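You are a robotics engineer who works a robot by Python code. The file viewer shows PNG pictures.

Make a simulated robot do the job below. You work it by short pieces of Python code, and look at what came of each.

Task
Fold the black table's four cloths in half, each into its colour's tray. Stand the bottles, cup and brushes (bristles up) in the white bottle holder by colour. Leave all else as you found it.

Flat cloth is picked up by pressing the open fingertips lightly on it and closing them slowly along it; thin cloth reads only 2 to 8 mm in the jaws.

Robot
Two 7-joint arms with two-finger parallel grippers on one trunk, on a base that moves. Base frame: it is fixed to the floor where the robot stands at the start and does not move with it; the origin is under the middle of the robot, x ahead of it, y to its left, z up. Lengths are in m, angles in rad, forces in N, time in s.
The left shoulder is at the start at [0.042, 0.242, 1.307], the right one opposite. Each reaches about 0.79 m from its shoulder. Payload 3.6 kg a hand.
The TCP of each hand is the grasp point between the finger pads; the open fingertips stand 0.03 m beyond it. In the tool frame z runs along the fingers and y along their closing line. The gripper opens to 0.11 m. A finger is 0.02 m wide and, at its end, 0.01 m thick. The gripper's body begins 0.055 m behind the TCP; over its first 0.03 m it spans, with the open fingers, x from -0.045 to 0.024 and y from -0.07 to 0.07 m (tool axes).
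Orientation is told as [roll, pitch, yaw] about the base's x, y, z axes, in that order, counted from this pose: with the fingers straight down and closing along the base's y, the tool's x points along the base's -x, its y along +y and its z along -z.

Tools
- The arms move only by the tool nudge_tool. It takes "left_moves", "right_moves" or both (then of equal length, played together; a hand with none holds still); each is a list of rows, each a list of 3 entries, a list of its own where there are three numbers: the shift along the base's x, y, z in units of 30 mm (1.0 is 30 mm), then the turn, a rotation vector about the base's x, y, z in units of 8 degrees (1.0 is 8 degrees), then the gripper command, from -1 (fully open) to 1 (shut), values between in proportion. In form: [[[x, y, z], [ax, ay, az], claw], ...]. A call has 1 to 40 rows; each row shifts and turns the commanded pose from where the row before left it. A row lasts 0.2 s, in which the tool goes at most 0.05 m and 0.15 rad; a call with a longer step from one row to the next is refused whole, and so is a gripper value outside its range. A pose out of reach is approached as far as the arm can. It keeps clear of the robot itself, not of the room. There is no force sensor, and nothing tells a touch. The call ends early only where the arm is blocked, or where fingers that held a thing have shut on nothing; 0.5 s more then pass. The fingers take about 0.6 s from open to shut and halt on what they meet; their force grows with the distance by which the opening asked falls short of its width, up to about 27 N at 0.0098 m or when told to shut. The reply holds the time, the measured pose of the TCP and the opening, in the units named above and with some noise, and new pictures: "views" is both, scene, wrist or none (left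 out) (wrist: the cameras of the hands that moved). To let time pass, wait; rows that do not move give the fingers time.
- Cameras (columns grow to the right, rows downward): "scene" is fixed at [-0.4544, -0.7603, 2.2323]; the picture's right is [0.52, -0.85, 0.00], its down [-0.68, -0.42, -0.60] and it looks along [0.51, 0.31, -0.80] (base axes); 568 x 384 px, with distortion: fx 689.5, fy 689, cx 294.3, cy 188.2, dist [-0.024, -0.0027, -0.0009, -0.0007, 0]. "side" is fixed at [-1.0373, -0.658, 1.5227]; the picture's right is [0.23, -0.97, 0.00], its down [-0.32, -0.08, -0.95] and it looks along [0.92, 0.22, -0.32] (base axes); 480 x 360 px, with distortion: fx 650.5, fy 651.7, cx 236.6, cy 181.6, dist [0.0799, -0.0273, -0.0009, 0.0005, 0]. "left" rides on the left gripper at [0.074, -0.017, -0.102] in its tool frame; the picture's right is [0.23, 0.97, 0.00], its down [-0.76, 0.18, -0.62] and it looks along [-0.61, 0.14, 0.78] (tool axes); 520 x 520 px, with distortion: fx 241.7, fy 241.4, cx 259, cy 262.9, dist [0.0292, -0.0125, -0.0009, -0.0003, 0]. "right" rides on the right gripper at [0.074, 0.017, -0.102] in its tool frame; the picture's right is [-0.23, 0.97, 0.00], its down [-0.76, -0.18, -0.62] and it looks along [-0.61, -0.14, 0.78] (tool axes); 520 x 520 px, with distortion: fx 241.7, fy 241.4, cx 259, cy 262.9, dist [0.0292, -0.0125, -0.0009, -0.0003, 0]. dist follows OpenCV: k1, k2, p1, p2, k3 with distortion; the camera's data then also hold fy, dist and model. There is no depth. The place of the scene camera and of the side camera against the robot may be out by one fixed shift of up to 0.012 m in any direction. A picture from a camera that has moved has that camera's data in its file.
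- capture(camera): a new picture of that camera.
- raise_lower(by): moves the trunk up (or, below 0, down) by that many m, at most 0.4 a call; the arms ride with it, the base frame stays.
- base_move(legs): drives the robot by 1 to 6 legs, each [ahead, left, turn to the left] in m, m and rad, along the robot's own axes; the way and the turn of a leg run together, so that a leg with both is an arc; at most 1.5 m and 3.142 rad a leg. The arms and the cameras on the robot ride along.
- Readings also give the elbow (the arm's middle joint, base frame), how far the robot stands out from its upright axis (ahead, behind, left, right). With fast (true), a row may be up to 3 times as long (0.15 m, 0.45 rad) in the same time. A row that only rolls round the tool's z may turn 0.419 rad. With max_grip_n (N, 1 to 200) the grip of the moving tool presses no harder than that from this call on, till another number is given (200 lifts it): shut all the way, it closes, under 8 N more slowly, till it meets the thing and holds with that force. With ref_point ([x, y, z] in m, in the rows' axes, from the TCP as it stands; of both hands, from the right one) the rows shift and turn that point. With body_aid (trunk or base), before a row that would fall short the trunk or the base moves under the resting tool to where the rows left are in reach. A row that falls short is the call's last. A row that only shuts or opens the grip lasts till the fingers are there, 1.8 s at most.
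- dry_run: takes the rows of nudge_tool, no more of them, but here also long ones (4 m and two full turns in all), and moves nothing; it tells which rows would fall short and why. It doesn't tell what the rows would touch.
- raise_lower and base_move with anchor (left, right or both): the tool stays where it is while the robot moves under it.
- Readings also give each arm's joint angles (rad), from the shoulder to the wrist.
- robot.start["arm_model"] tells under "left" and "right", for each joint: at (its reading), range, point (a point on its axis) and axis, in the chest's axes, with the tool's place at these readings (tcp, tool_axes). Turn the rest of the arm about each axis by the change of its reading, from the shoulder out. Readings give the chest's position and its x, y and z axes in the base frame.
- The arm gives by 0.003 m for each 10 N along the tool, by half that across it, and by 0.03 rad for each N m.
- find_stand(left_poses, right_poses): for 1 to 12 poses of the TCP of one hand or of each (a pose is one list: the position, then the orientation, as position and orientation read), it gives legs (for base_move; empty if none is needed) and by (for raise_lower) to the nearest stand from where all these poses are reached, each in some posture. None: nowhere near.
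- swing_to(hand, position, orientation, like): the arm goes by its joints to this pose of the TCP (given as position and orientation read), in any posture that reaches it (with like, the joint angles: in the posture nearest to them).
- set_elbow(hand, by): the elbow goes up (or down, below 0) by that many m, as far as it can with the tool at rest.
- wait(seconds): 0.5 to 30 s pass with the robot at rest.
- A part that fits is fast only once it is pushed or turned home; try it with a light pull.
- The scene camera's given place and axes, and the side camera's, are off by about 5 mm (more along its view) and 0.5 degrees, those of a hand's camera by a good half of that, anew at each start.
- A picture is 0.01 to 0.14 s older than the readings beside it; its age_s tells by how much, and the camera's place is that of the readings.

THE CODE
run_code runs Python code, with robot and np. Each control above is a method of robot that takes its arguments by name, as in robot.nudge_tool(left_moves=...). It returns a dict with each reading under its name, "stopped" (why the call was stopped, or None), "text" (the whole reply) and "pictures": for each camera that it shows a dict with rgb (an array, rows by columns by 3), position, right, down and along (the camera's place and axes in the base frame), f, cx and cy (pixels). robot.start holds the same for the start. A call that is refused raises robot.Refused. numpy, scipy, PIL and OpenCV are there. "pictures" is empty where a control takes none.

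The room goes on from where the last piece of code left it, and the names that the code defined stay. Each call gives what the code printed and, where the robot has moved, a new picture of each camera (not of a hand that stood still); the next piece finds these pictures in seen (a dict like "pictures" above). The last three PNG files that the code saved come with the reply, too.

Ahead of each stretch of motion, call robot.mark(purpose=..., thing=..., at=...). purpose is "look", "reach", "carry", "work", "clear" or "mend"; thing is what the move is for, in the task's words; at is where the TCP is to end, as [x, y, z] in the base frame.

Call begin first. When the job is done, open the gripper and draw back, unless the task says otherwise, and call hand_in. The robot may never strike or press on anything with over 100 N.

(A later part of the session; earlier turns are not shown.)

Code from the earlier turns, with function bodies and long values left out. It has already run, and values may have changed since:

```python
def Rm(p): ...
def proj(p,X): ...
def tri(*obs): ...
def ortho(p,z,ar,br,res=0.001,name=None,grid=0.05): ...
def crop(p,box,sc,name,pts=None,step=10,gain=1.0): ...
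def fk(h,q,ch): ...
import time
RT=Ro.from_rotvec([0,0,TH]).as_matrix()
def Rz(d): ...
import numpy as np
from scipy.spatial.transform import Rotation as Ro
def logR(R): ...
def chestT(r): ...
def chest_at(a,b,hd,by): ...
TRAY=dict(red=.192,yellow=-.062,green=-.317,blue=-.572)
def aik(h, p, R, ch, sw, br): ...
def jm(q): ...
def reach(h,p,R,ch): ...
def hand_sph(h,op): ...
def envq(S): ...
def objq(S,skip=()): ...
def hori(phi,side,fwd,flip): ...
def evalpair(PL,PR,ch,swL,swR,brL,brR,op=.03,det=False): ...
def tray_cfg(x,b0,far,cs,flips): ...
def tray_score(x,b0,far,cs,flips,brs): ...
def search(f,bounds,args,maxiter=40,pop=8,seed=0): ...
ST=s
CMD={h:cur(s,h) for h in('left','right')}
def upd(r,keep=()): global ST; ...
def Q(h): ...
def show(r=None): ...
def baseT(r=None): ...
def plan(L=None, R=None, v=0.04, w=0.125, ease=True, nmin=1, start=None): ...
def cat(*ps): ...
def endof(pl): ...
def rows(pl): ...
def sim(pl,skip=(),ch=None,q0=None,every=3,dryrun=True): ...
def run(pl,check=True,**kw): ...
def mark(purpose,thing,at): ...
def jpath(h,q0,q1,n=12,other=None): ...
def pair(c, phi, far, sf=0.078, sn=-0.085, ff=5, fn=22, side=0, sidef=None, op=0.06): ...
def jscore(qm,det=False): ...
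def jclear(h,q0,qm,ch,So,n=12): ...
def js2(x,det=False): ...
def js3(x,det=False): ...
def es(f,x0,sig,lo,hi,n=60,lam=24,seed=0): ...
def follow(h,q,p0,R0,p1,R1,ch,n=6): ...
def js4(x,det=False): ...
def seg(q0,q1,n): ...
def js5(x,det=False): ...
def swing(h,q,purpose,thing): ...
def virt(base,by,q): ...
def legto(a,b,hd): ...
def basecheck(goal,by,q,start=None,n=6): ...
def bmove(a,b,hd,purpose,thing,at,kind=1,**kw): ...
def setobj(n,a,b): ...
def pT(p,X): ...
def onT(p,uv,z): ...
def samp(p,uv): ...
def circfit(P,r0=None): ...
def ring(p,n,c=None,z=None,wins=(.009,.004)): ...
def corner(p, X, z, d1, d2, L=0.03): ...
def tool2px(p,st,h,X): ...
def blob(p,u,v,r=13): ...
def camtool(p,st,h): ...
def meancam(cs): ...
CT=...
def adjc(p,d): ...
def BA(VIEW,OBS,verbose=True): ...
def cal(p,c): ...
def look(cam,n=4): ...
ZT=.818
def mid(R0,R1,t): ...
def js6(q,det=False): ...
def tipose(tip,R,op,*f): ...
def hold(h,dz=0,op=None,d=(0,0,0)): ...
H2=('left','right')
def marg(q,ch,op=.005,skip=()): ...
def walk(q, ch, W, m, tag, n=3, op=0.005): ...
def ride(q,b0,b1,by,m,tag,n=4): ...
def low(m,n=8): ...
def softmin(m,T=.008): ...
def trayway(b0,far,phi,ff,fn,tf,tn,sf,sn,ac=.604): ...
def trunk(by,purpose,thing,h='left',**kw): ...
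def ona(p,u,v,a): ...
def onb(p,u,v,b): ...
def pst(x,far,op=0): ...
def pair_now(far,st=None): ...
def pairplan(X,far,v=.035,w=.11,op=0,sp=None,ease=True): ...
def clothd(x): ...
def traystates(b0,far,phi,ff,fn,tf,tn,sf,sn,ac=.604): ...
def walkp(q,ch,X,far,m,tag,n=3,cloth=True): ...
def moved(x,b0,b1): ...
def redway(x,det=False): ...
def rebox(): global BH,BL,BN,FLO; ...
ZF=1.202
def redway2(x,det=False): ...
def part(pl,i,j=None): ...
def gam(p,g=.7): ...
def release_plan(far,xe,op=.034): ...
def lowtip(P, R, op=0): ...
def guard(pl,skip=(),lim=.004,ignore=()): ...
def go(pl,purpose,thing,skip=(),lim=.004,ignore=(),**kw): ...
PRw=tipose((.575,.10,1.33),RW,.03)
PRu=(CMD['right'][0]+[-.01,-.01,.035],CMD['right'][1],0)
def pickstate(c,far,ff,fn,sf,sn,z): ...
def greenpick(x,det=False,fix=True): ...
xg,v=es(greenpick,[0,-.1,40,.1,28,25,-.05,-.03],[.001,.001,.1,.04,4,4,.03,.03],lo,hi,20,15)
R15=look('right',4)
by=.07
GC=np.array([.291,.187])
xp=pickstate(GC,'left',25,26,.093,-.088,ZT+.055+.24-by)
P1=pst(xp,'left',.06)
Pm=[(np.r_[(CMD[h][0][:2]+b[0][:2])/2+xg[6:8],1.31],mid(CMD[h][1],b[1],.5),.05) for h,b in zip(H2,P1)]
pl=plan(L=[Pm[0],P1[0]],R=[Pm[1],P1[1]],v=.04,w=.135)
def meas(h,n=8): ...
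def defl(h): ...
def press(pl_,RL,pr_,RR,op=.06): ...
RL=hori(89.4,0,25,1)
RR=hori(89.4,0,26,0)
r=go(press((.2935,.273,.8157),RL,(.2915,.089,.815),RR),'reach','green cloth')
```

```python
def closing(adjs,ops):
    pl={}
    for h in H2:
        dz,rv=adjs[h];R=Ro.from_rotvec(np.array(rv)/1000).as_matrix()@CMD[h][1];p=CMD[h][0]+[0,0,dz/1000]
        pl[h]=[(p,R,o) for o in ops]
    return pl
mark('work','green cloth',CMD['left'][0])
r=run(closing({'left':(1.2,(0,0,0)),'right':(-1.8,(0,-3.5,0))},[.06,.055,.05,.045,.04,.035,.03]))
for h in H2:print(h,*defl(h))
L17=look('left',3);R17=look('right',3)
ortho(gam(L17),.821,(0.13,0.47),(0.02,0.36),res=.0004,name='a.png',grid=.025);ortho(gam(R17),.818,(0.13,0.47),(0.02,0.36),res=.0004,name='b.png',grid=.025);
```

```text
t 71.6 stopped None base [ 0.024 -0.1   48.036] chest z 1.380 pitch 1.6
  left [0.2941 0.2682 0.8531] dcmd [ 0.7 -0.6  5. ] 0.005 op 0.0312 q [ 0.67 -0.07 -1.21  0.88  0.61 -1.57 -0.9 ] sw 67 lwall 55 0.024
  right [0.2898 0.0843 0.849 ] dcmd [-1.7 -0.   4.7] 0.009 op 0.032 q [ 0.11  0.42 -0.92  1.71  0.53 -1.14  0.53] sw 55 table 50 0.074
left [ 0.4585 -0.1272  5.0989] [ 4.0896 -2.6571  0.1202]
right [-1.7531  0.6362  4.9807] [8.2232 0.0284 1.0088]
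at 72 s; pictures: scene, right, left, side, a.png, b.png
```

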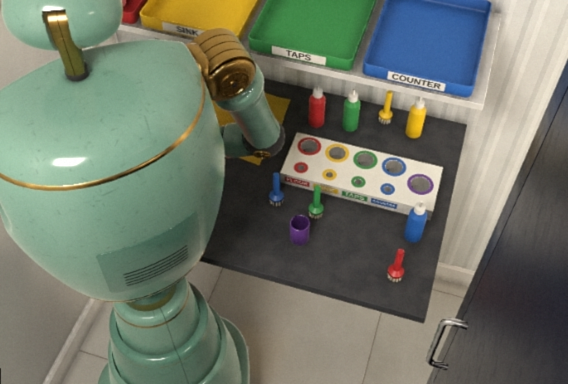

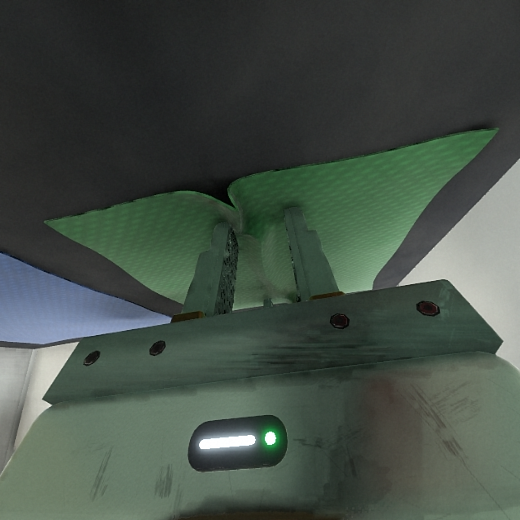

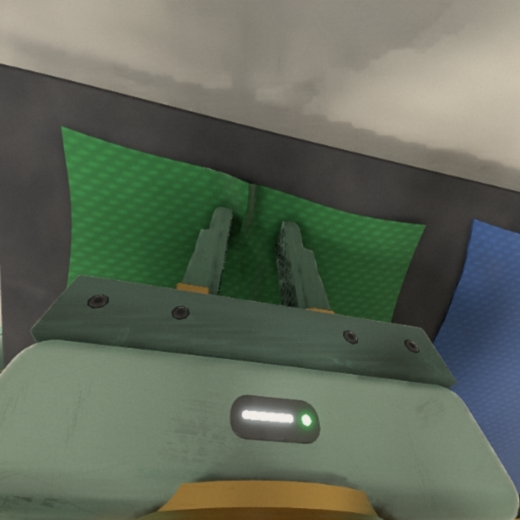

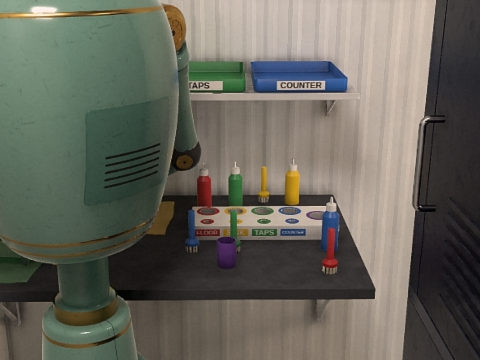

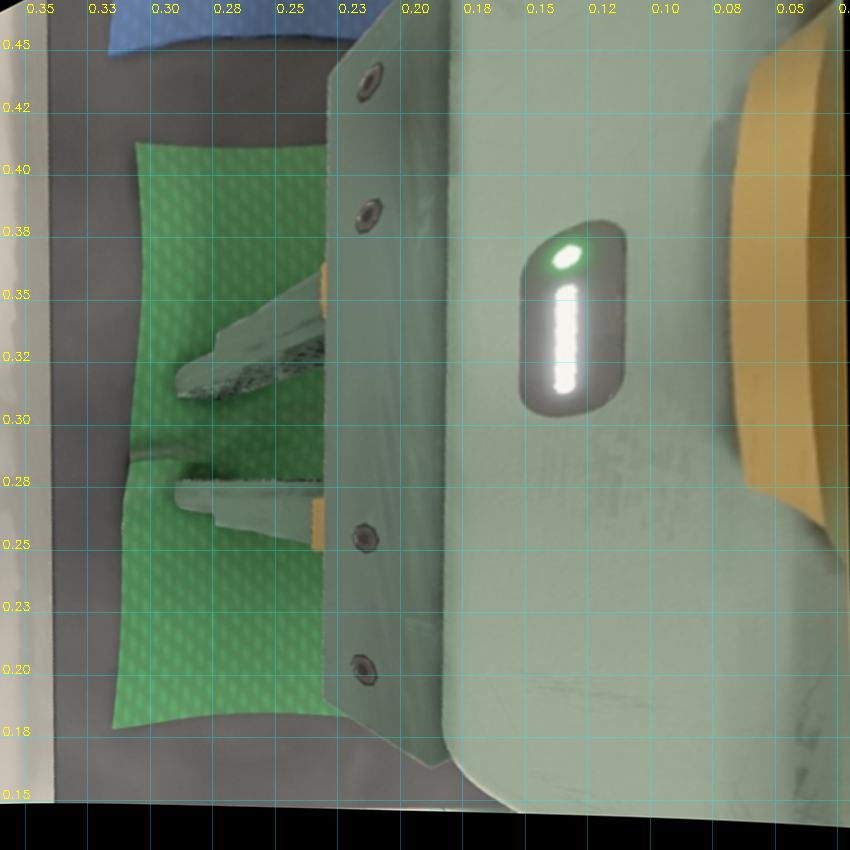

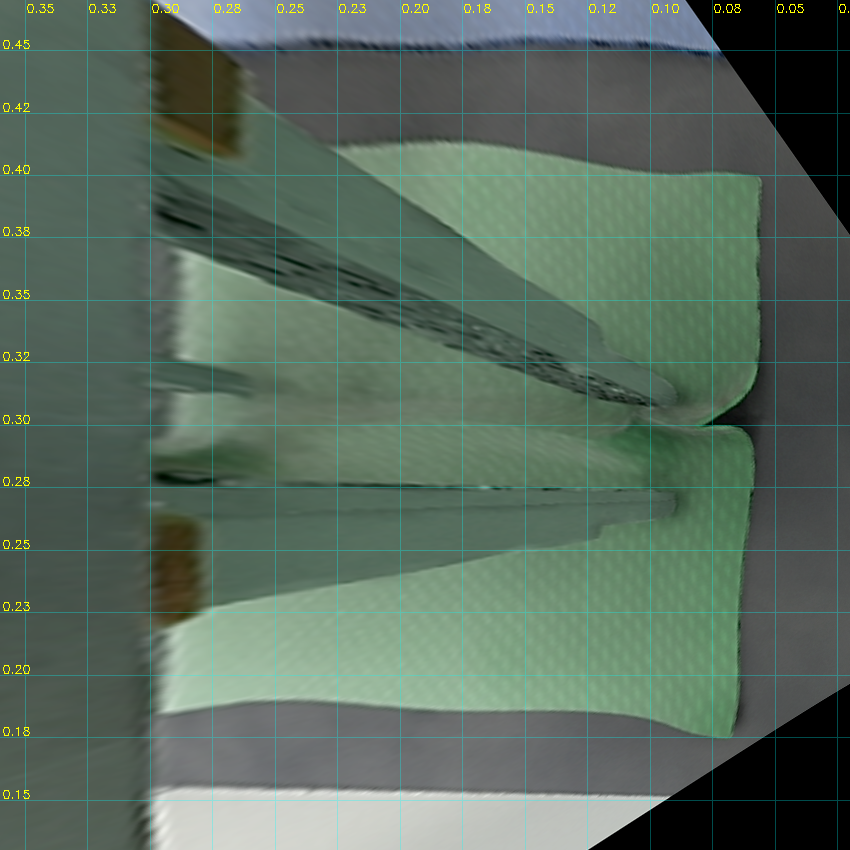

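```python
r=run(closing({'left':(0,(0,0,0)),'right':(0,(0,0,0))},[.024,.018,.012,0]))
L18=look('left',3);R18=look('right',3)
ortho(gam(L18),.821,(0.13,0.47),(0.02,0.36),res=.0005,name='a.png',grid=.025);ortho(gam(R18),.818,(0.13,0.47),(0.02,0.36),res=.0005,name='b.png',grid=.025);
```

```text
t 78.0 stopped None base [ 0.024 -0.1   48.036] chest z 1.380 pitch 1.6
  left [0.2936 0.2671 0.8537] dcmd [ 0.1 -1.8  5.6] 0.009 op 0.0023 q [ 0.67 -0.07 -1.21  0.88  0.61 -1.58 -0.9 ] sw 67 lwall 55 0.025
  right [0.2918 0.0848 0.8489] dcmd [0.3 0.5 4.6] 0.011 op 0.0043 q [ 0.11  0.42 -0.92  1.71  0.53 -1.14  0.53] sw 55 table 55 0.074
at 78 s; pictures: scene, right, left, side, a.png, b.png
```

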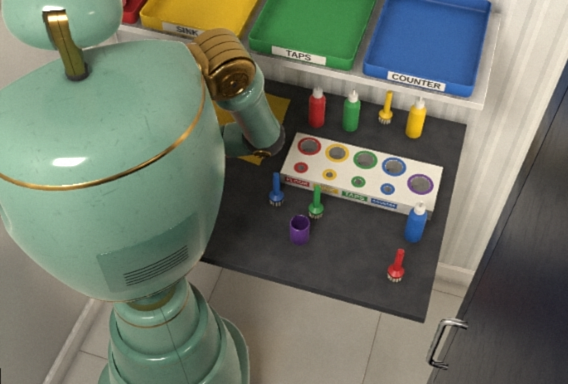

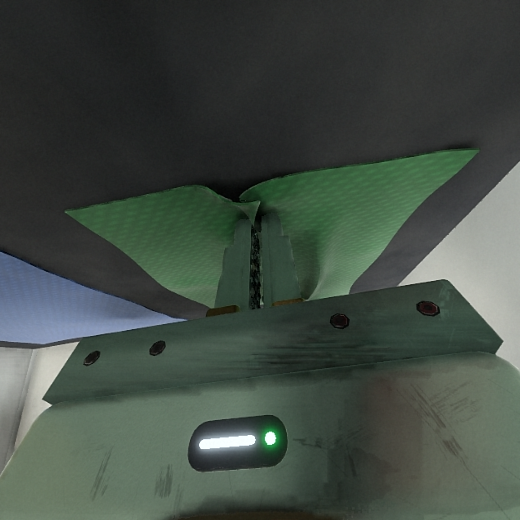

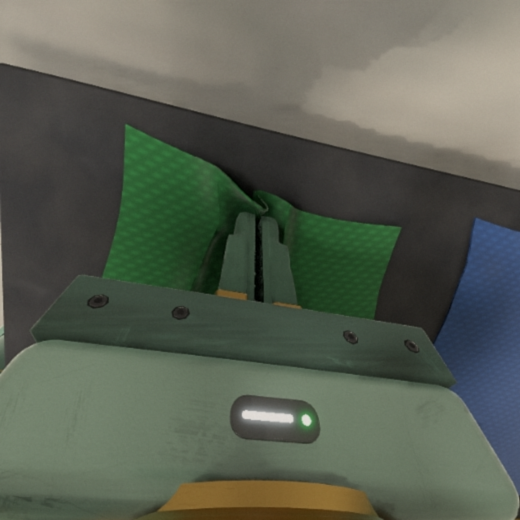

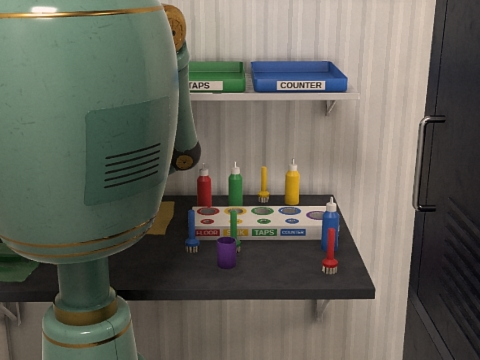

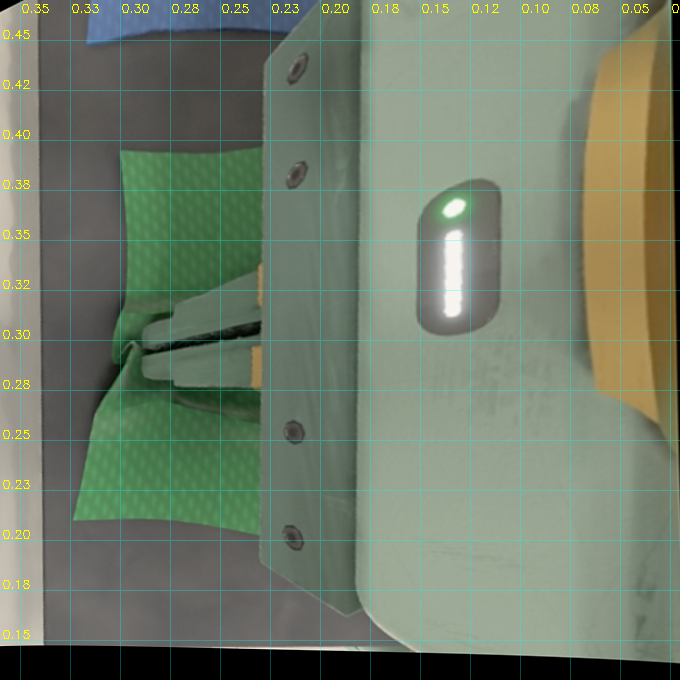

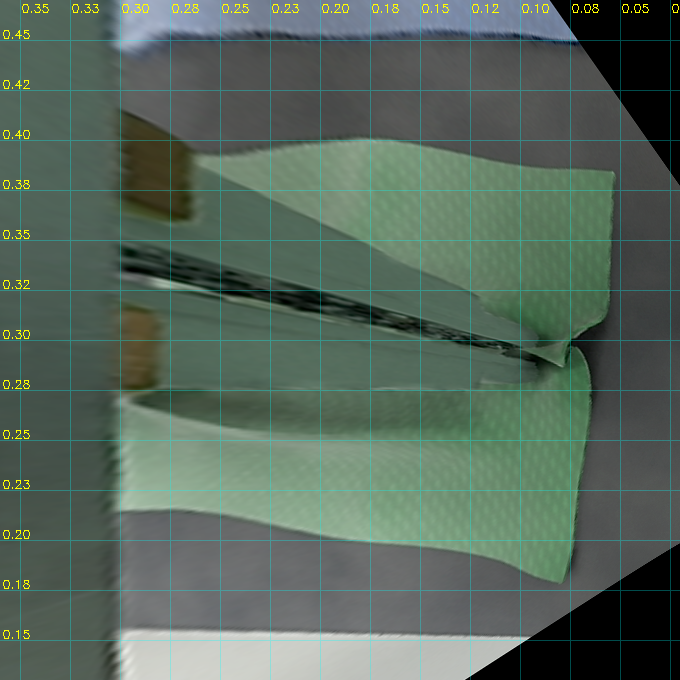

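```python
r=trunk(.17,'work','green cloth')
src8=r'''
def arcpts(b0,b1,n):
    d=Rz(-b0[2])[:2,:2]@(np.array(b1[:2])-b0[:2]);t=np.radians(b1[2]-b0[2])+1e-9
    V=lambda t:np.array([[np.sin(t),-(1-np.cos(t))],[1-np.cos(t),np.sin(t)]])/t
    tw=np.linalg.solve(V(t),d);return [np.r_[np.array(b0[:2])+Rz(b0[2])[:2,:2]@V(t*u)@(tw*u),b0[2]+np.degrees(t*u)] for u in np.linspace(0,1,n+1)[1:]]
def ride(q,b0,b1,by,m,tag,n=6,x=None,op=.005):
    b0=np.array(b0)
    for b in arcpts(b0,b1,n):
        for a,v in marg(q,chest_at(*b,by),op).items(): m[tag+a]=min(m.get(tag+a,1),v)
        m[tag+'col']=min(m.get(tag+'col',1),(.147-.1-b[0])+.02,.342-.31-b[1]+.02,b[1]+.738-.31+.02)
        if x is not None: m[tag+'cloth']=min(m.get(tag+'cloth',1),clothd(moved(x,b0,b))+.025)
def carryway(x,x0,qn,b_now,b0,far,det=False,BY=.24):
    ab,bb,hd,phi,ff,fn,tf,tn,ma,mb,mphi,k=x;m={};ch=chest_at(*b_now,BY);T_=traystates(b0,far,phi,ff,fn,tf,tn,x0[8]+.001,x0[9]-.001,ac=.603-(x0[8]+x0[9])*0)
    xm=(x0+T_[0])/2;xm[:4]=ma,mb,ZF+.178,mphi;x1=(x0+xm)/2;x1[:2]=x0[:2]+(xm[:2]-x0[:2])*k;x1[2]=1.27
    q=walkp(qn,ch,[x0,x1,xm],far,m,'A');ride(q,b_now,(ab,bb,hd),BY,m,'B',x=xm);ch=chest_at(ab,bb,hd,BY);xm2=moved(xm,b_now,(ab,bb,hd))
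    q=walkp(q,ch,[xm2,T_[0]],far,m,'C',4);q=walkp(q,ch,T_,far,m,'D',1,False)
    c=-softmin(m)+.0002*(abs(fn-x0[5])+abs(ff-x0[4]))+.0004*abs(phi)+.01*(np.linalg.norm(xm[:2]-x0[:2])+np.linalg.norm(xm2[:2]-T_[0][:2]))
    return (c,low(m,12),q,[x0,x1,xm],xm2,T_) if det else c
'''
exec(src8)
qn={h:Q(h) for h in H2};b_now=baseT();x0=pair_now('left');print(x0)
lo=np.array([-.03,-.2,-60,-12,15,22,28,25,0,-.2,50,0]);hi=np.array([.024,.02,-20,12,40,45,40,40,.45,.25,120,1])
f=lambda x,det=False:carryway(x,x0,qn,b_now,TRAY['green']+.004,'left',det)
t0=time.time();xc,v=es(f,[.02,-.06,-42,4,25,32,31,25,.25,.15,85,.5],[.005,.03,4,2,3,3,2,2,.04,.04,6,.2],lo,hi,36,18)
d=f(xc,True);print(np.round(xc,3),*d,time.time()-t0,sep='\n')
L19=look('left',3);R19=look('right',3);crop(L19,(150,50,370,300),4,'a.png',gain=1.4,step=0);crop(R19,(150,30,370,300),4,'b.png',gain=1.4,step=0)
```

```text
t 80.6 stopped None base [ 0.024 -0.1   48.036] chest z 1.549 pitch 0.2
  left [0.2933 0.2686 1.0172] dcmd [0. 0. 0.] 0.000 op 0.002 q [ 0.56 -0.15 -0.93  0.79  0.35 -1.51 -1.07] sw 49 lwall 55 0.023
  right [0.2918 0.0841 1.013 ] dcmd [0. 0. 0.] 0.000 op 0.0023 q [ 0.03  0.35 -0.8   1.67  0.54 -1.15  0.39] sw 47 shelf 10 0.108
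[ 0.2927  0.1921  0.9881 89.5057 24.9807 26.1842 -0.112   0.0341  0.0892 -0.0948]
[  0.021  -0.101 -32.451   0.096  27.523  29.526  33.712  25.198   0.419   0.179 102.255   0.805]
0.006010963938484217
{'Aljm': 0.007, 'Bljm': 0.014, 'Dlhand': 0.015, 'Alchest': 0.016, 'Drhand': 0.021, 'Drjm': 0.024, 'Dlstr': 0.031, 'Ararm': 0.036, 'Cljm': 0.036, 'Arjm': 0.037, 'Clstr': 0.039, 'Alhand': 0.04}
{'left': array([ 0.8424,  0.4943, -0.8231,  1.2463,  0.9679, -1.0857, -1.5936]), 'right': array([ 0.924 , -0.243 , -1.2897,  1.1736,  0.7564, -1.847 ,  1.16  ])}
[array([ 0.2927,  0.1921,  0.9881, 89.5057, 24.9807, 26.1842, -0.112 ,  0.0341,  0.0892, -0.0948]), array([ 0.3942,  0.1812,  1.27  , 95.8801, 25.6163, 27.0196, -4.7195, -3.4391,  0.0895, -0.095 ]), array([  0.4188,   0.1786,   1.38  , 102.2545,  26.2519,  27.8551,  -9.3269,  -6.9124,   0.0897,  -0.0953])]
[ 0.3611 -0.4437  1.38   21.7675 26.2519 27.8551 -9.3269 -6.9124  0.0897 -0.0953]
[array([  0.6031,  -0.361 ,   1.377 ,   0.0961,  27.5231,  29.5261, -18.5418, -13.8589,   0.0902,  -0.0958]), array([  0.6031,  -0.383 ,   1.324 ,   0.0961,  27.5231,  29.5261, -23.5987, -17.6386,   0.0902,  -0.0958]), array([  0.603 ,  -0.331 ,   1.264 ,   0.0961,  27.5231,  29.5261, -30.3411, -22.6782,   0.0902,  -0.0958]), array([  0.6029,  -0.266 ,   1.214 ,   0.0961,  27.5231,  29.5261, -33.7124, -25.198 ,   0.0902,  -0.0958])]
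33.189918756484985
at 83 s; pictures: scene, right, left, side, a.png, b.png
```

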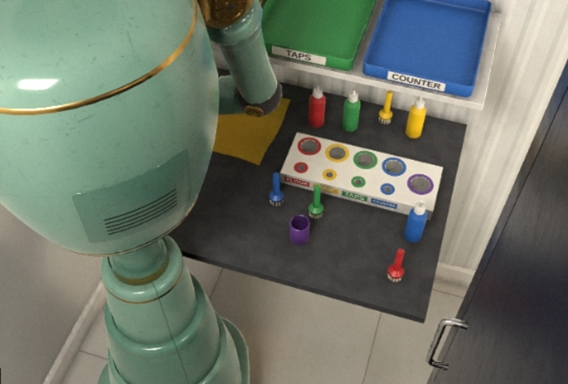

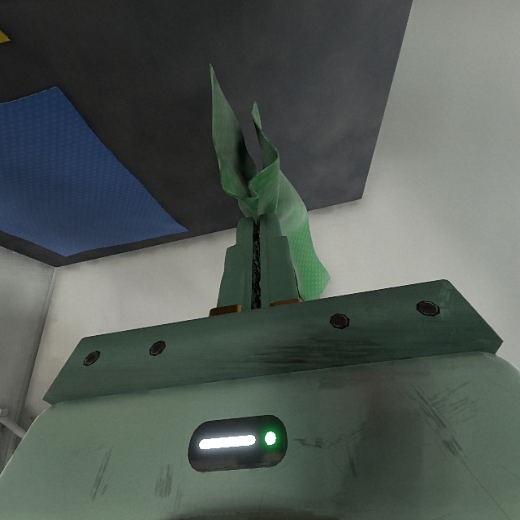

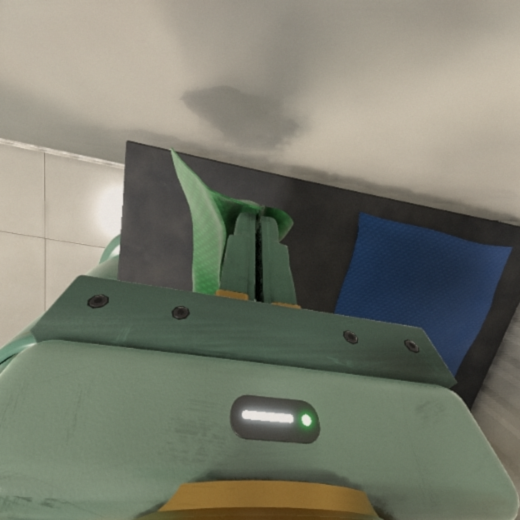

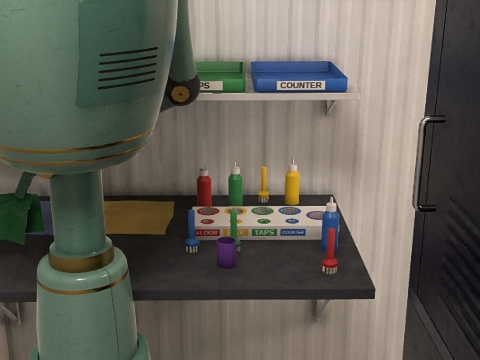

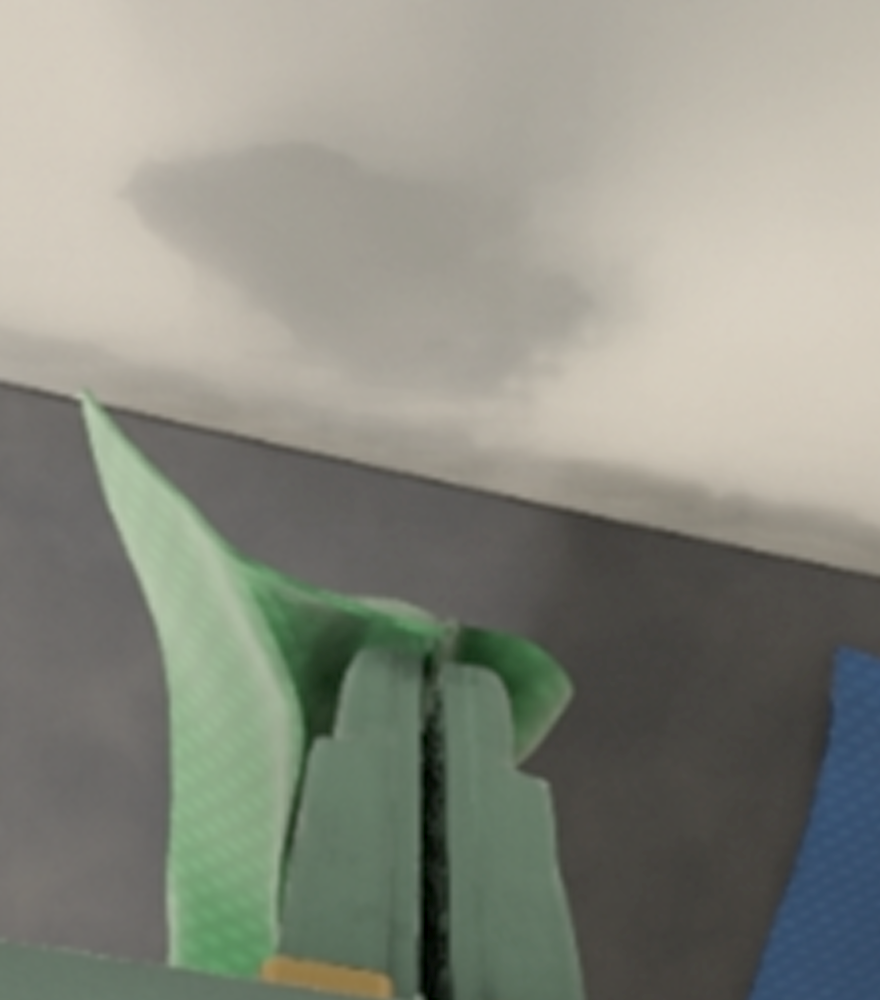

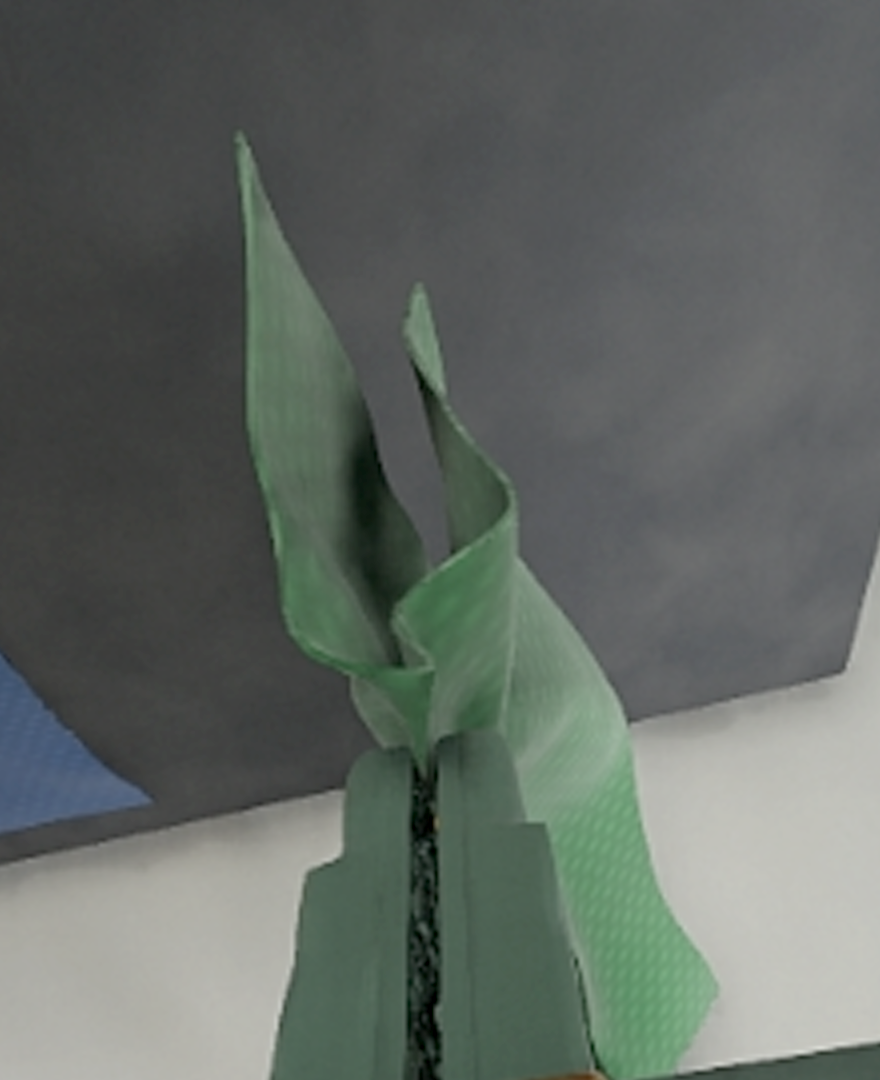

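```python
D19=look('side',8);crop(D19,(0,150,70,260),9,'a.png',gain=1.8)
P,e=tri((L19,171,148),(R19,329.5,277));print(RT.T@P,e,proj(D19,P))
for uv in((210,63),(255,101)):
    print([ (np.round(onT(R19,uv,z)[0],3).tolist(),np.round(pT(D19,onT(R19,uv,z))[0]).tolist()) for z in(.86,.88,.9)])
```

```text
[0.2277 0.3238 0.9454] [0.0016, 0.0016] [[-89.4092 221.5723]]
[([0.307, 0.065, 0.86], [41.0, 241.0]), ([0.304, 0.056, 0.88], [44.0, 234.0]), ([0.301, 0.048, 0.9], [46.0, 227.0])]
[([0.282, 0.1, 0.86], [23.0, 246.0]), ([0.281, 0.088, 0.88], [28.0, 238.0]), ([0.28, 0.076, 0.9], [32.0, 231.0])]
at 83 s; pictures: a.png
```

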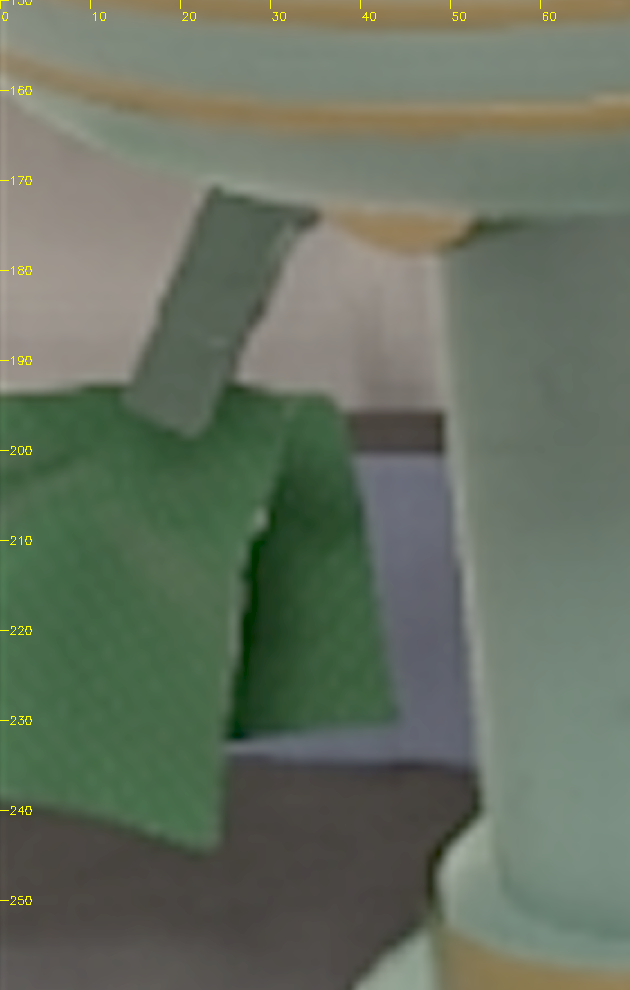

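```python
ch=chestT(ST)
def withsw(q,h,sw,ch):
    p,R=fk(h,q[h],ch)[:2];o=dict(q);o[h]=aik(h,p,R,ch,np.radians(sw),-1);return o
for sw in(49,70,90,105):
    qq=withsw(qn,'left',sw,ch);print(sw,qq['left'],fk('left',qq['left'],ch)[2][3],carryway(xc,x0,qq,b_now,TRAY['green']+.004,'left',True)[:2])
qq=withsw(qn,'left',85,ch)
f2=lambda x,det=False:carryway(x,x0,qq,b_now,TRAY['green']+.004,'left',det)
xc2,v=es(f2,[.02,-.08,-38,2,26,30,31,25,.33,.17,95,.5],[.005,.02,4,2,3,3,2,2,.04,.03,6,.2],lo,hi,32,18)
d2=f2(xc2,True);print(np.round(xc2,3),*d2[:3],sep='\n')
```

```text
49 [ 0.5589 -0.1524 -0.9303  0.7929  0.3512 -1.5109 -1.0719] [0.0255 0.1605 1.2999] (np.float64(0.006238258623297591), {'Aljm': 0.007, 'Bljm': 0.013, 'Dlhand': 0.015, 'Alchest': 0.015, 'Drhand': 0.021, 'Drjm': 0.024, 'Dlstr': 0.031, 'Ararm': 0.036, 'Cljm': 0.036, 'Arjm': 0.037, 'Clstr': 0.039, 'Alhand': 0.04})
70 [ 0.68   -0.0901 -1.2565  0.7929  0.6377 -1.5004 -0.923 ] [0.0308 0.1886 1.3151] (np.float64(0.004570330601887489), {'Aljm': 0.008, 'Bljm': 0.014, 'Dlhand': 0.015, 'Drhand': 0.021, 'Drjm': 0.024, 'Dlstr': 0.031, 'Ararm': 0.036, 'Cljm': 0.036, 'Arjm': 0.037, 'Clstr': 0.039, 'Alhand': 0.04, 'Ccloth': 0.04})
90 [ 0.8079 -0.0698 -1.5708  0.7929  0.8906 -1.4415 -0.8062] [0.0424 0.2088 1.3354] (np.float64(-0.0013479014699047907), {'Dlhand': 0.015, 'Drhand': 0.021, 'Drjm': 0.024, 'Aljm': 0.029, 'Bljm': 0.029, 'Dlstr': 0.031, 'Ararm': 0.036, 'Arjm': 0.037, 'Clstr': 0.039, 'Alhand': 0.04, 'Ccloth': 0.04, 'Bcloth': 0.04})
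105 [ 0.9044 -0.0813 -1.8068  0.7929  1.0691 -1.3696 -0.7379] [0.0544 0.2181 1.3529] (np.float64(-0.0010869729313809032), {'Dlhand': 0.015, 'Drhand': 0.021, 'Alarm': 0.022, 'Drjm': 0.024, 'Dlstr': 0.031, 'Ararm': 0.036, 'Arjm': 0.037, 'Aljm': 0.039, 'Bljm': 0.039, 'Clstr': 0.039, 'Alhand': 0.04, 'Ccloth': 0.04})
[  0.023  -0.145 -26.758   0.421  26.887  27.736  33.284  25.239   0.42    0.193  98.479   0.854]
-0.002097834496905575
{'Dlhand': 0.016, 'Drhand': 0.022, 'Drjm': 0.023, 'Aljm': 0.026, 'Bljm': 0.026, 'Ararm': 0.033, 'Alhand': 0.035, 'Bcol': 0.036, 'Acloth': 0.037, 'Dlstr': 0.038, 'Ccloth': 0.039, 'Bcloth': 0.04}
{'left': array([ 0.8652,  0.4744, -0.8553,  1.2347,  1.0414, -1.0792, -1.6881]), 'right': array([ 0.9478, -0.2486, -1.3273,  1.181 ,  0.8677, -1.9801,  1.3359])}
at 83 s; pictures: none, as the robot has not moved
```

```python
mark('carry','green cloth',CMD['left'][0]);r=robot.set_elbow(hand='left',by=.034);upd(r);show()
qn={h:Q(h) for h in H2};x0=pair_now('left')
d=carryway(xc2,x0,qn,b_now,TRAY['green']+.004,'left',True);print(d[:2])
if min(d[1].values())>.012:
    pl,Y=pairplan(d[3],'left');r=go(pl,'carry','green cloth',lim=.012)
    if r and not r['stopped']:
        r=bmove(*xc2[:3],'carry','green cloth',pst(d[4],'left')[0][0]);print(pair_now('left'))
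```

```text
t 84.3 stopped None base [ 0.024 -0.1   48.036] chest z 1.550 pitch 0.1
  left [0.2933 0.269  1.0177] dcmd [0. 0. 0.] 0.000 op 0.002 q [ 0.77 -0.07 -1.48  0.79  0.82 -1.46 -0.84] sw 84 lwall 55 0.023
  right [0.2917 0.0839 1.0135] dcmd [0. 0. 0.] 0.000 op 0.0023 q [ 0.03  0.35 -0.8   1.67  0.54 -1.15  0.39] sw 47 shelf 10 0.108
(np.float64(-0.0019493830704861103), {'Dlhand': 0.016, 'Drhand': 0.022, 'Drjm': 0.023, 'Aljm': 0.025, 'Bljm': 0.025, 'Ararm': 0.033, 'Alhand': 0.035, 'Bcol': 0.036, 'Acloth': 0.037, 'Dlstr': 0.038, 'Ccloth': 0.039, 'Bcloth': 0.04})
N 14 [('l:jm', (0.0162, 13)), ('l:lwall', (0.0222, 1)), ('r:jm', (0.028, 10)), ('r:tfyellow', (0.0309, 6)), ('r:tlyellow', (0.0312, 6)), ('l:tfred', (0.032, 6))] {'left': [1.27, -0.24, -0.96, 1.08, 1.47, -2.58, -0.3], 'right': [0.83, 0.71, -0.56, 2.21, 1.93, -2.25, 0.94]}
t 88.2 stopped None base [ 0.024 -0.1   48.036] chest z 1.550 pitch 0.2
  left [0.4055 0.2678 1.4078] dcmd [ 0.9 -0.9  1.2] 0.006 op 0.002 q [ 1.34 -0.21 -1.07  1.07  1.56 -2.51 -0.28] sw 54 lwall 55 0.032
  right [0.4335 0.0852 1.4068] dcmd [0.3 0.2 0.3] 0.007 op 0.0023 q [ 0.84  0.72 -0.57  2.22  1.92 -2.25  0.95] sw 51 tlgreen 4 0.120
t 92.1 stopped None base [  0.021  -0.148 -26.85 ] chest z 1.550 pitch 0.2
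  left [ 0.4778 -0.4217  1.4066] dcmd [0. 0. 0.] 0.000 op 0.002 q [ 1.34 -0.21 -1.07  1.07  1.56 -2.5  -0.28] sw 54 trgreen 11 0.141
  right [ 0.308  -0.4959  1.4055] dcmd [0. 0. 0.] 0.000 op 0.0023 q [ 0.84  0.72 -0.58  2.22  1.92 -2.25  0.95] sw 51 cab 4 0.095
[ 0.4091 -0.4558  1.3794 23.3741 25.7992 26.6868 -8.7579 -7.0849  0.0896 -0.0952]
at 93 s; pictures: scene, right, left, side
```

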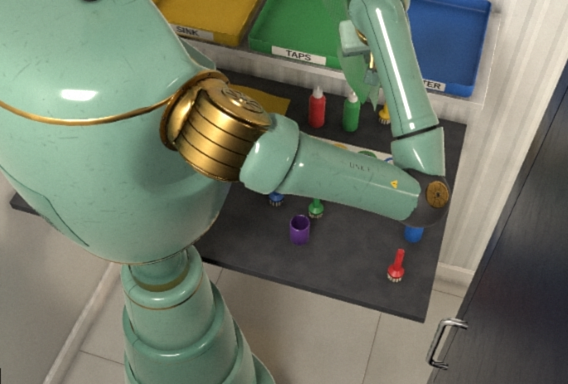

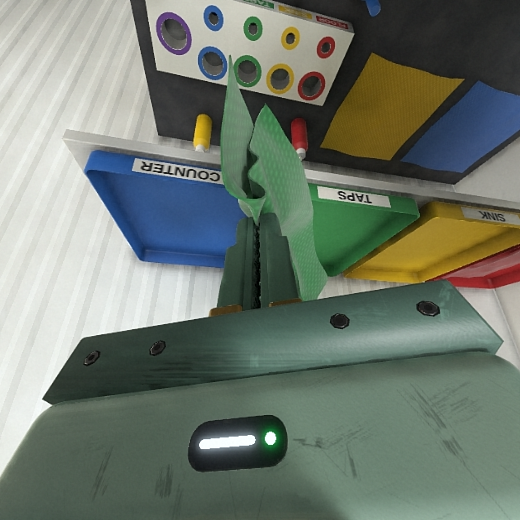

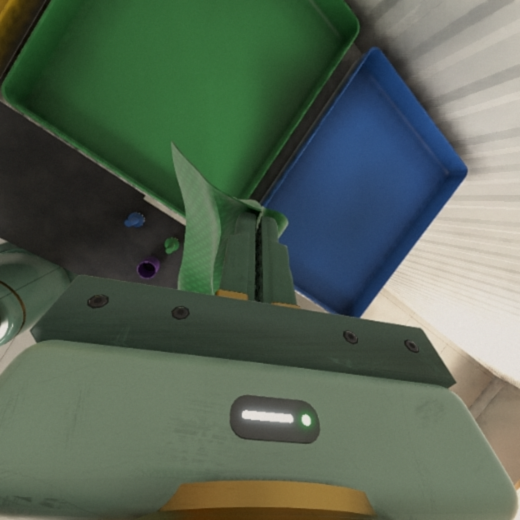

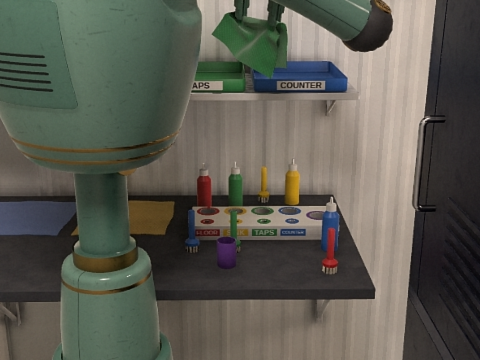

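```python
D20=look('side',8);L20=look('left',3);R20=look('right',3)
crop(D20,(195,0,305,90),11,'a.png',gain=1.6);crop(R20,(190,40,350,310),4.5,'b.png',gain=1.3)
ortho(L20,1.235,(0.42,0.8),(-0.72,-0.15),res=.0006,name='c.png');
```

```text
at 93 s; pictures: a.png, b.png, c.png
```

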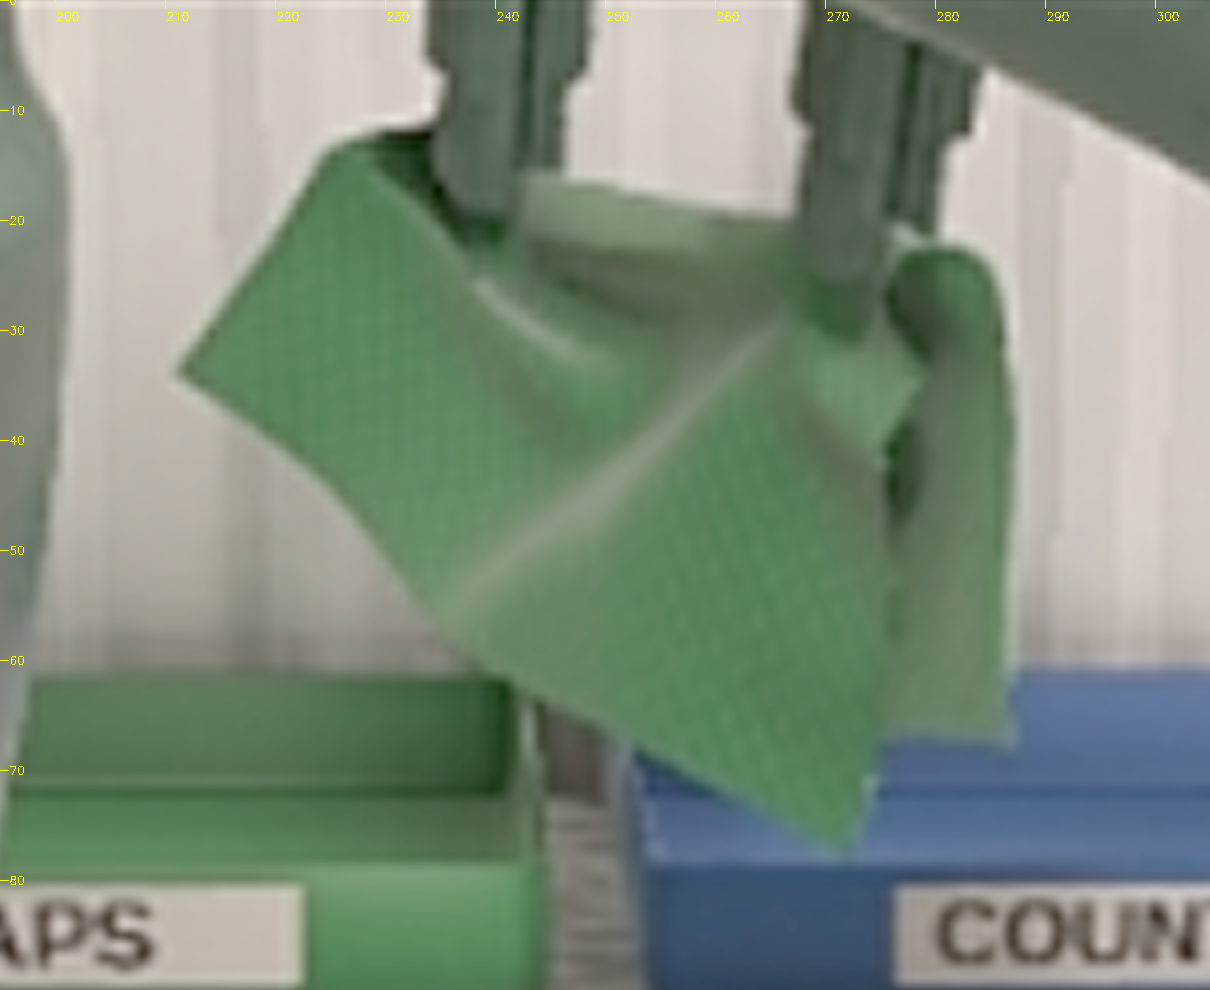

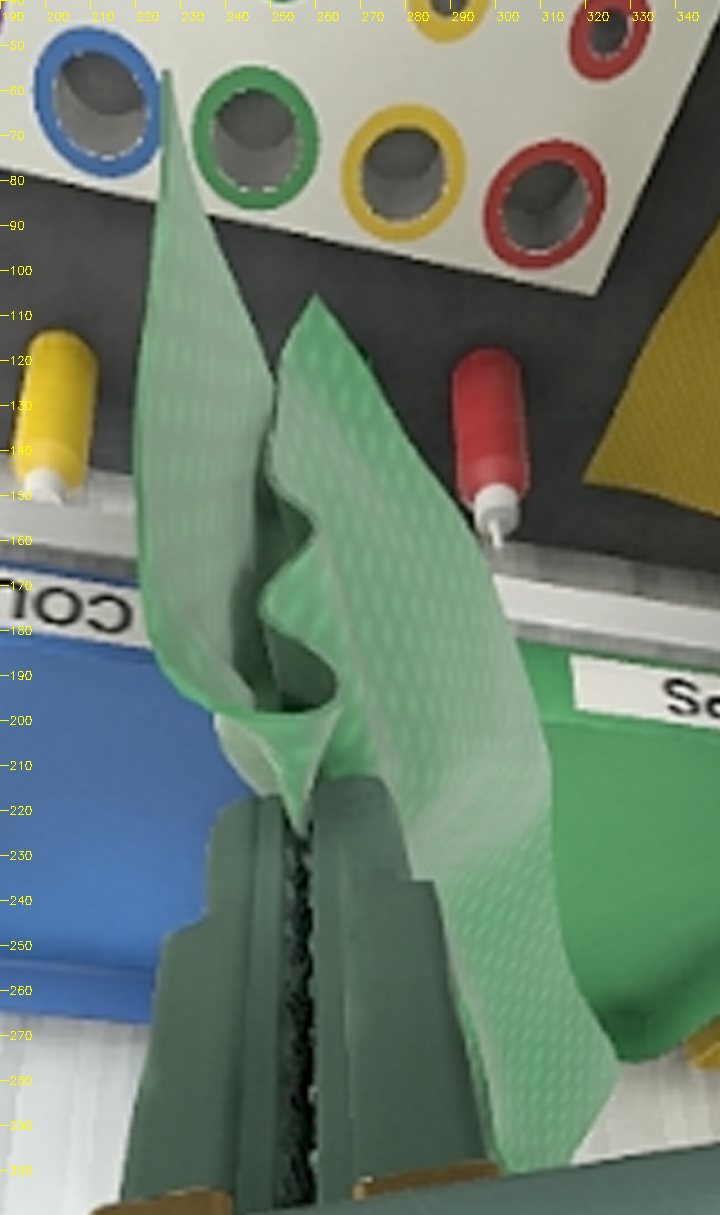

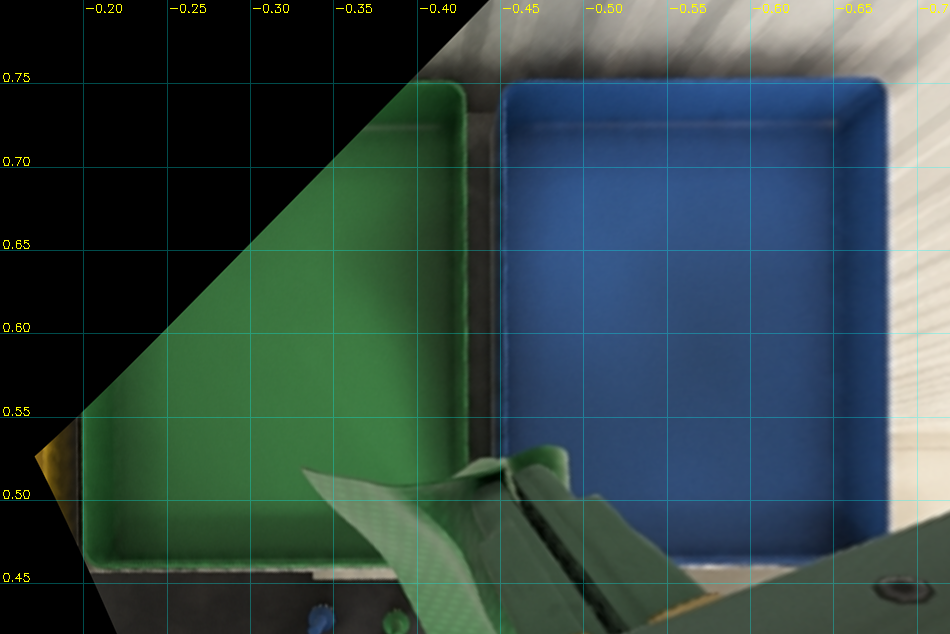

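```python
TRAY.update(green=-.314,blue=-.567);rebox()
qn={h:Q(h) for h in H2};b_now=baseT();x0=pair_now('left')
def revstates(b0,phi,ff,fn,tf,tn,sf,sn,ac=.603):
    return [np.r_[np.array([ac,b0,z])+Rz(phi)@[0,off,0],phi,ff,fn,tf*k,tn*k,sf,sn] for off,z,k in((.04,ZF+.178,.1),(.062,ZF+.122,.4),(.012,ZF+.062,.8),(-.05,ZF+.012,1))]
def revway(x,det=False):
    ab,bb,hd,phi,ff,fn,tf,tn,ma,mb,mphi=x;m={};ch=chest_at(*b_now,.24);T_=revstates(TRAY['green'],phi,ff,fn,tf,tn,x0[8],x0[9])
    xm=(x0+T_[0])/2;xm[:4]=ma,mb,ZF+.178,mphi
    q=walkp(qn,ch,[x0,xm],'left',m,'A');ride(q,b_now,(ab,bb,hd),.24,m,'B',2,x=xm);ch=chest_at(ab,bb,hd,.24);xm2=moved(xm,b_now,(ab,bb,hd))
    q=walkp(q,ch,[xm2,T_[0]],'left',m,'C',2);q=walkp(q,ch,T_,'left',m,'D',1,False)
    c=-softmin(m)+.0002*(abs(fn-x0[5])+abs(ff-x0[4]))+.0004*abs(phi)+.02*(np.linalg.norm(xm[:2]-x0[:2])+np.linalg.norm(xm2[:2]-T_[0][:2]))-.0003*(tf+tn)
    return (c,low(m,12),q,[x0,xm],xm2,T_) if det else c
lo=np.array([-.03,-.35,-60,-10,15,22,10,10,.35,-.5,-10]);hi=np.array([.024,-.1,-10,10,42,42,28,28,.62,-.1,30])
xv,v=es(revway,[.02,-.27,-32,2,30,28,18,18,.52,-.25,12],[.004,.03,4,2,3,3,3,3,.03,.04,5],lo,hi,40,18)
d=revway(xv,True);print(np.round(xv,3),*d,sep='\n')
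```

```text
[  0.024  -0.263 -24.263   3.66   29.591  35.378  10.57   28.      0.514  -0.35  -10.   ]
-0.011532033103566857
{'Drhand': 0.021, 'Dlstr': 0.024, 'Crjm': 0.025, 'Drjm': 0.03, 'Cpair': 0.035, 'Dlhand': 0.036, 'Dpair': 0.038, 'Bcloth': 0.04, 'Acloth': 0.041, 'Apair': 0.041, 'Bpair': 0.041, 'Ccloth': 0.042}
{'left': array([ 1.1724,  0.0506, -1.1168,  0.6533,  0.957 , -1.6585, -1.6006]), 'right': array([ 0.7818,  0.1599, -1.0481,  1.4879,  1.1061, -1.1745,  1.0126])}
[array([ 0.4091, -0.4558,  1.3794, 23.3741, 25.7992, 26.6868, -8.7579, -7.0849,  0.0896, -0.0952]), array([  0.5139,  -0.3505,   1.38  , -10.    ,  27.6953,  31.0326,  -3.8504,  -2.1424,   0.0896,  -0.0952])]
[ 0.5252 -0.4436  1.38   -7.4134 27.6953 31.0326 -3.8504 -2.1424  0.0896 -0.0952]
[array([ 0.6004, -0.2741,  1.38  ,  3.6602, 29.5914, 35.3783,  1.057 ,  2.8   ,  0.0896, -0.0952]), array([ 0.599 , -0.2521,  1.324 ,  3.6602, 29.5914, 35.3783,  4.2282, 11.2   ,  0.0896, -0.0952]), array([ 0.6022, -0.302 ,  1.264 ,  3.6602, 29.5914, 35.3783,  8.4564, 22.4   ,  0.0896, -0.0952]), array([ 0.6062, -0.3639,  1.214 ,  3.6602, 29.5914, 35.3783, 10.5705, 28.    ,  0.0896, -0.0952])]
at 93 s; pictures: none, as the robot has not moved
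```

```python
def anch(q,b0,b1,by,P,m,tag,n=4):
    for b in arcpts(np.array(b0),b1,n):
        q=walk(q,chest_at(*b,by),[P],m,tag,1)
    return q
def revway(x,det=False):
    ab,bb,hd,phi,ff,fn,tf,tn=x;m={};ch=chest_at(*b_now,.24);T_=revstates(TRAY['green'],phi,ff,fn,tf,tn,x0[8],x0[9])
    q=walkp(qn,ch,[x0,T_[0]],'left',m,'A',4);q=anch(q,b_now,(ab,bb,hd),.24,pst(T_[0],'left'),m,'B',3);ch=chest_at(ab,bb,hd,.24)
    q=walkp(q,ch,T_,'left',m,'D',1,False)
    c=-softmin(m)+.0002*(abs(fn-x0[5])+abs(ff-x0[4]))+.0004*abs(phi)-.0003*tf
    return (c,low(m,12),q,T_) if det else c
lo=np.array([-.03,-.35,-60,-10,15,22,15,15]);hi=np.array([.024,-.1,-10,10,42,42,28,26])
xv,v=es(revway,[.02,-.27,-32,2,30,32,18,22],[.004,.03,4,2,3,3,3,3],lo,hi,36,18)
d=revway(xv,True);print(np.round(xv,3),*d,sep='\n')
```

```text
[  0.024  -0.269 -29.222   4.637  27.745  32.955  15.712  25.694]
-0.009421614405148344
{'Brjm': 0.015, 'Drjm': 0.018, 'Drhand': 0.025, 'Dlhand': 0.033, 'Dlstr': 0.035, 'Acloth': 0.04, 'Bpair': 0.041, 'Apair': 0.041, 'Dpair': 0.041, 'Aljm': 0.049, 'Arjm': 0.051, 'Blhand': 0.052}
{'left': array([ 1.1449,  0.1584, -1.0813,  0.7419,  1.0198, -1.8433, -1.5151]), 'right': array([ 0.9098,  0.0576, -1.1864,  1.3462,  1.2173, -1.149 ,  0.9539])}
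[array([ 0.5998, -0.2741,  1.38  ,  4.6366, 27.7454, 32.9548,  1.5712,  2.5694,  0.0896, -0.0952]), array([ 0.598 , -0.2522,  1.324 ,  4.6366, 27.7454, 32.9548,  6.2849, 10.2777,  0.0896, -0.0952]), array([ 0.602 , -0.302 ,  1.264 ,  4.6366, 27.7454, 32.9548, 12.5697, 20.5554,  0.0896, -0.0952]), array([ 0.607 , -0.3638,  1.214 ,  4.6366, 27.7454, 32.9548, 15.7122, 25.6943,  0.0896, -0.0952])]
at 93 s; pictures: none, as the robot has not moved
```

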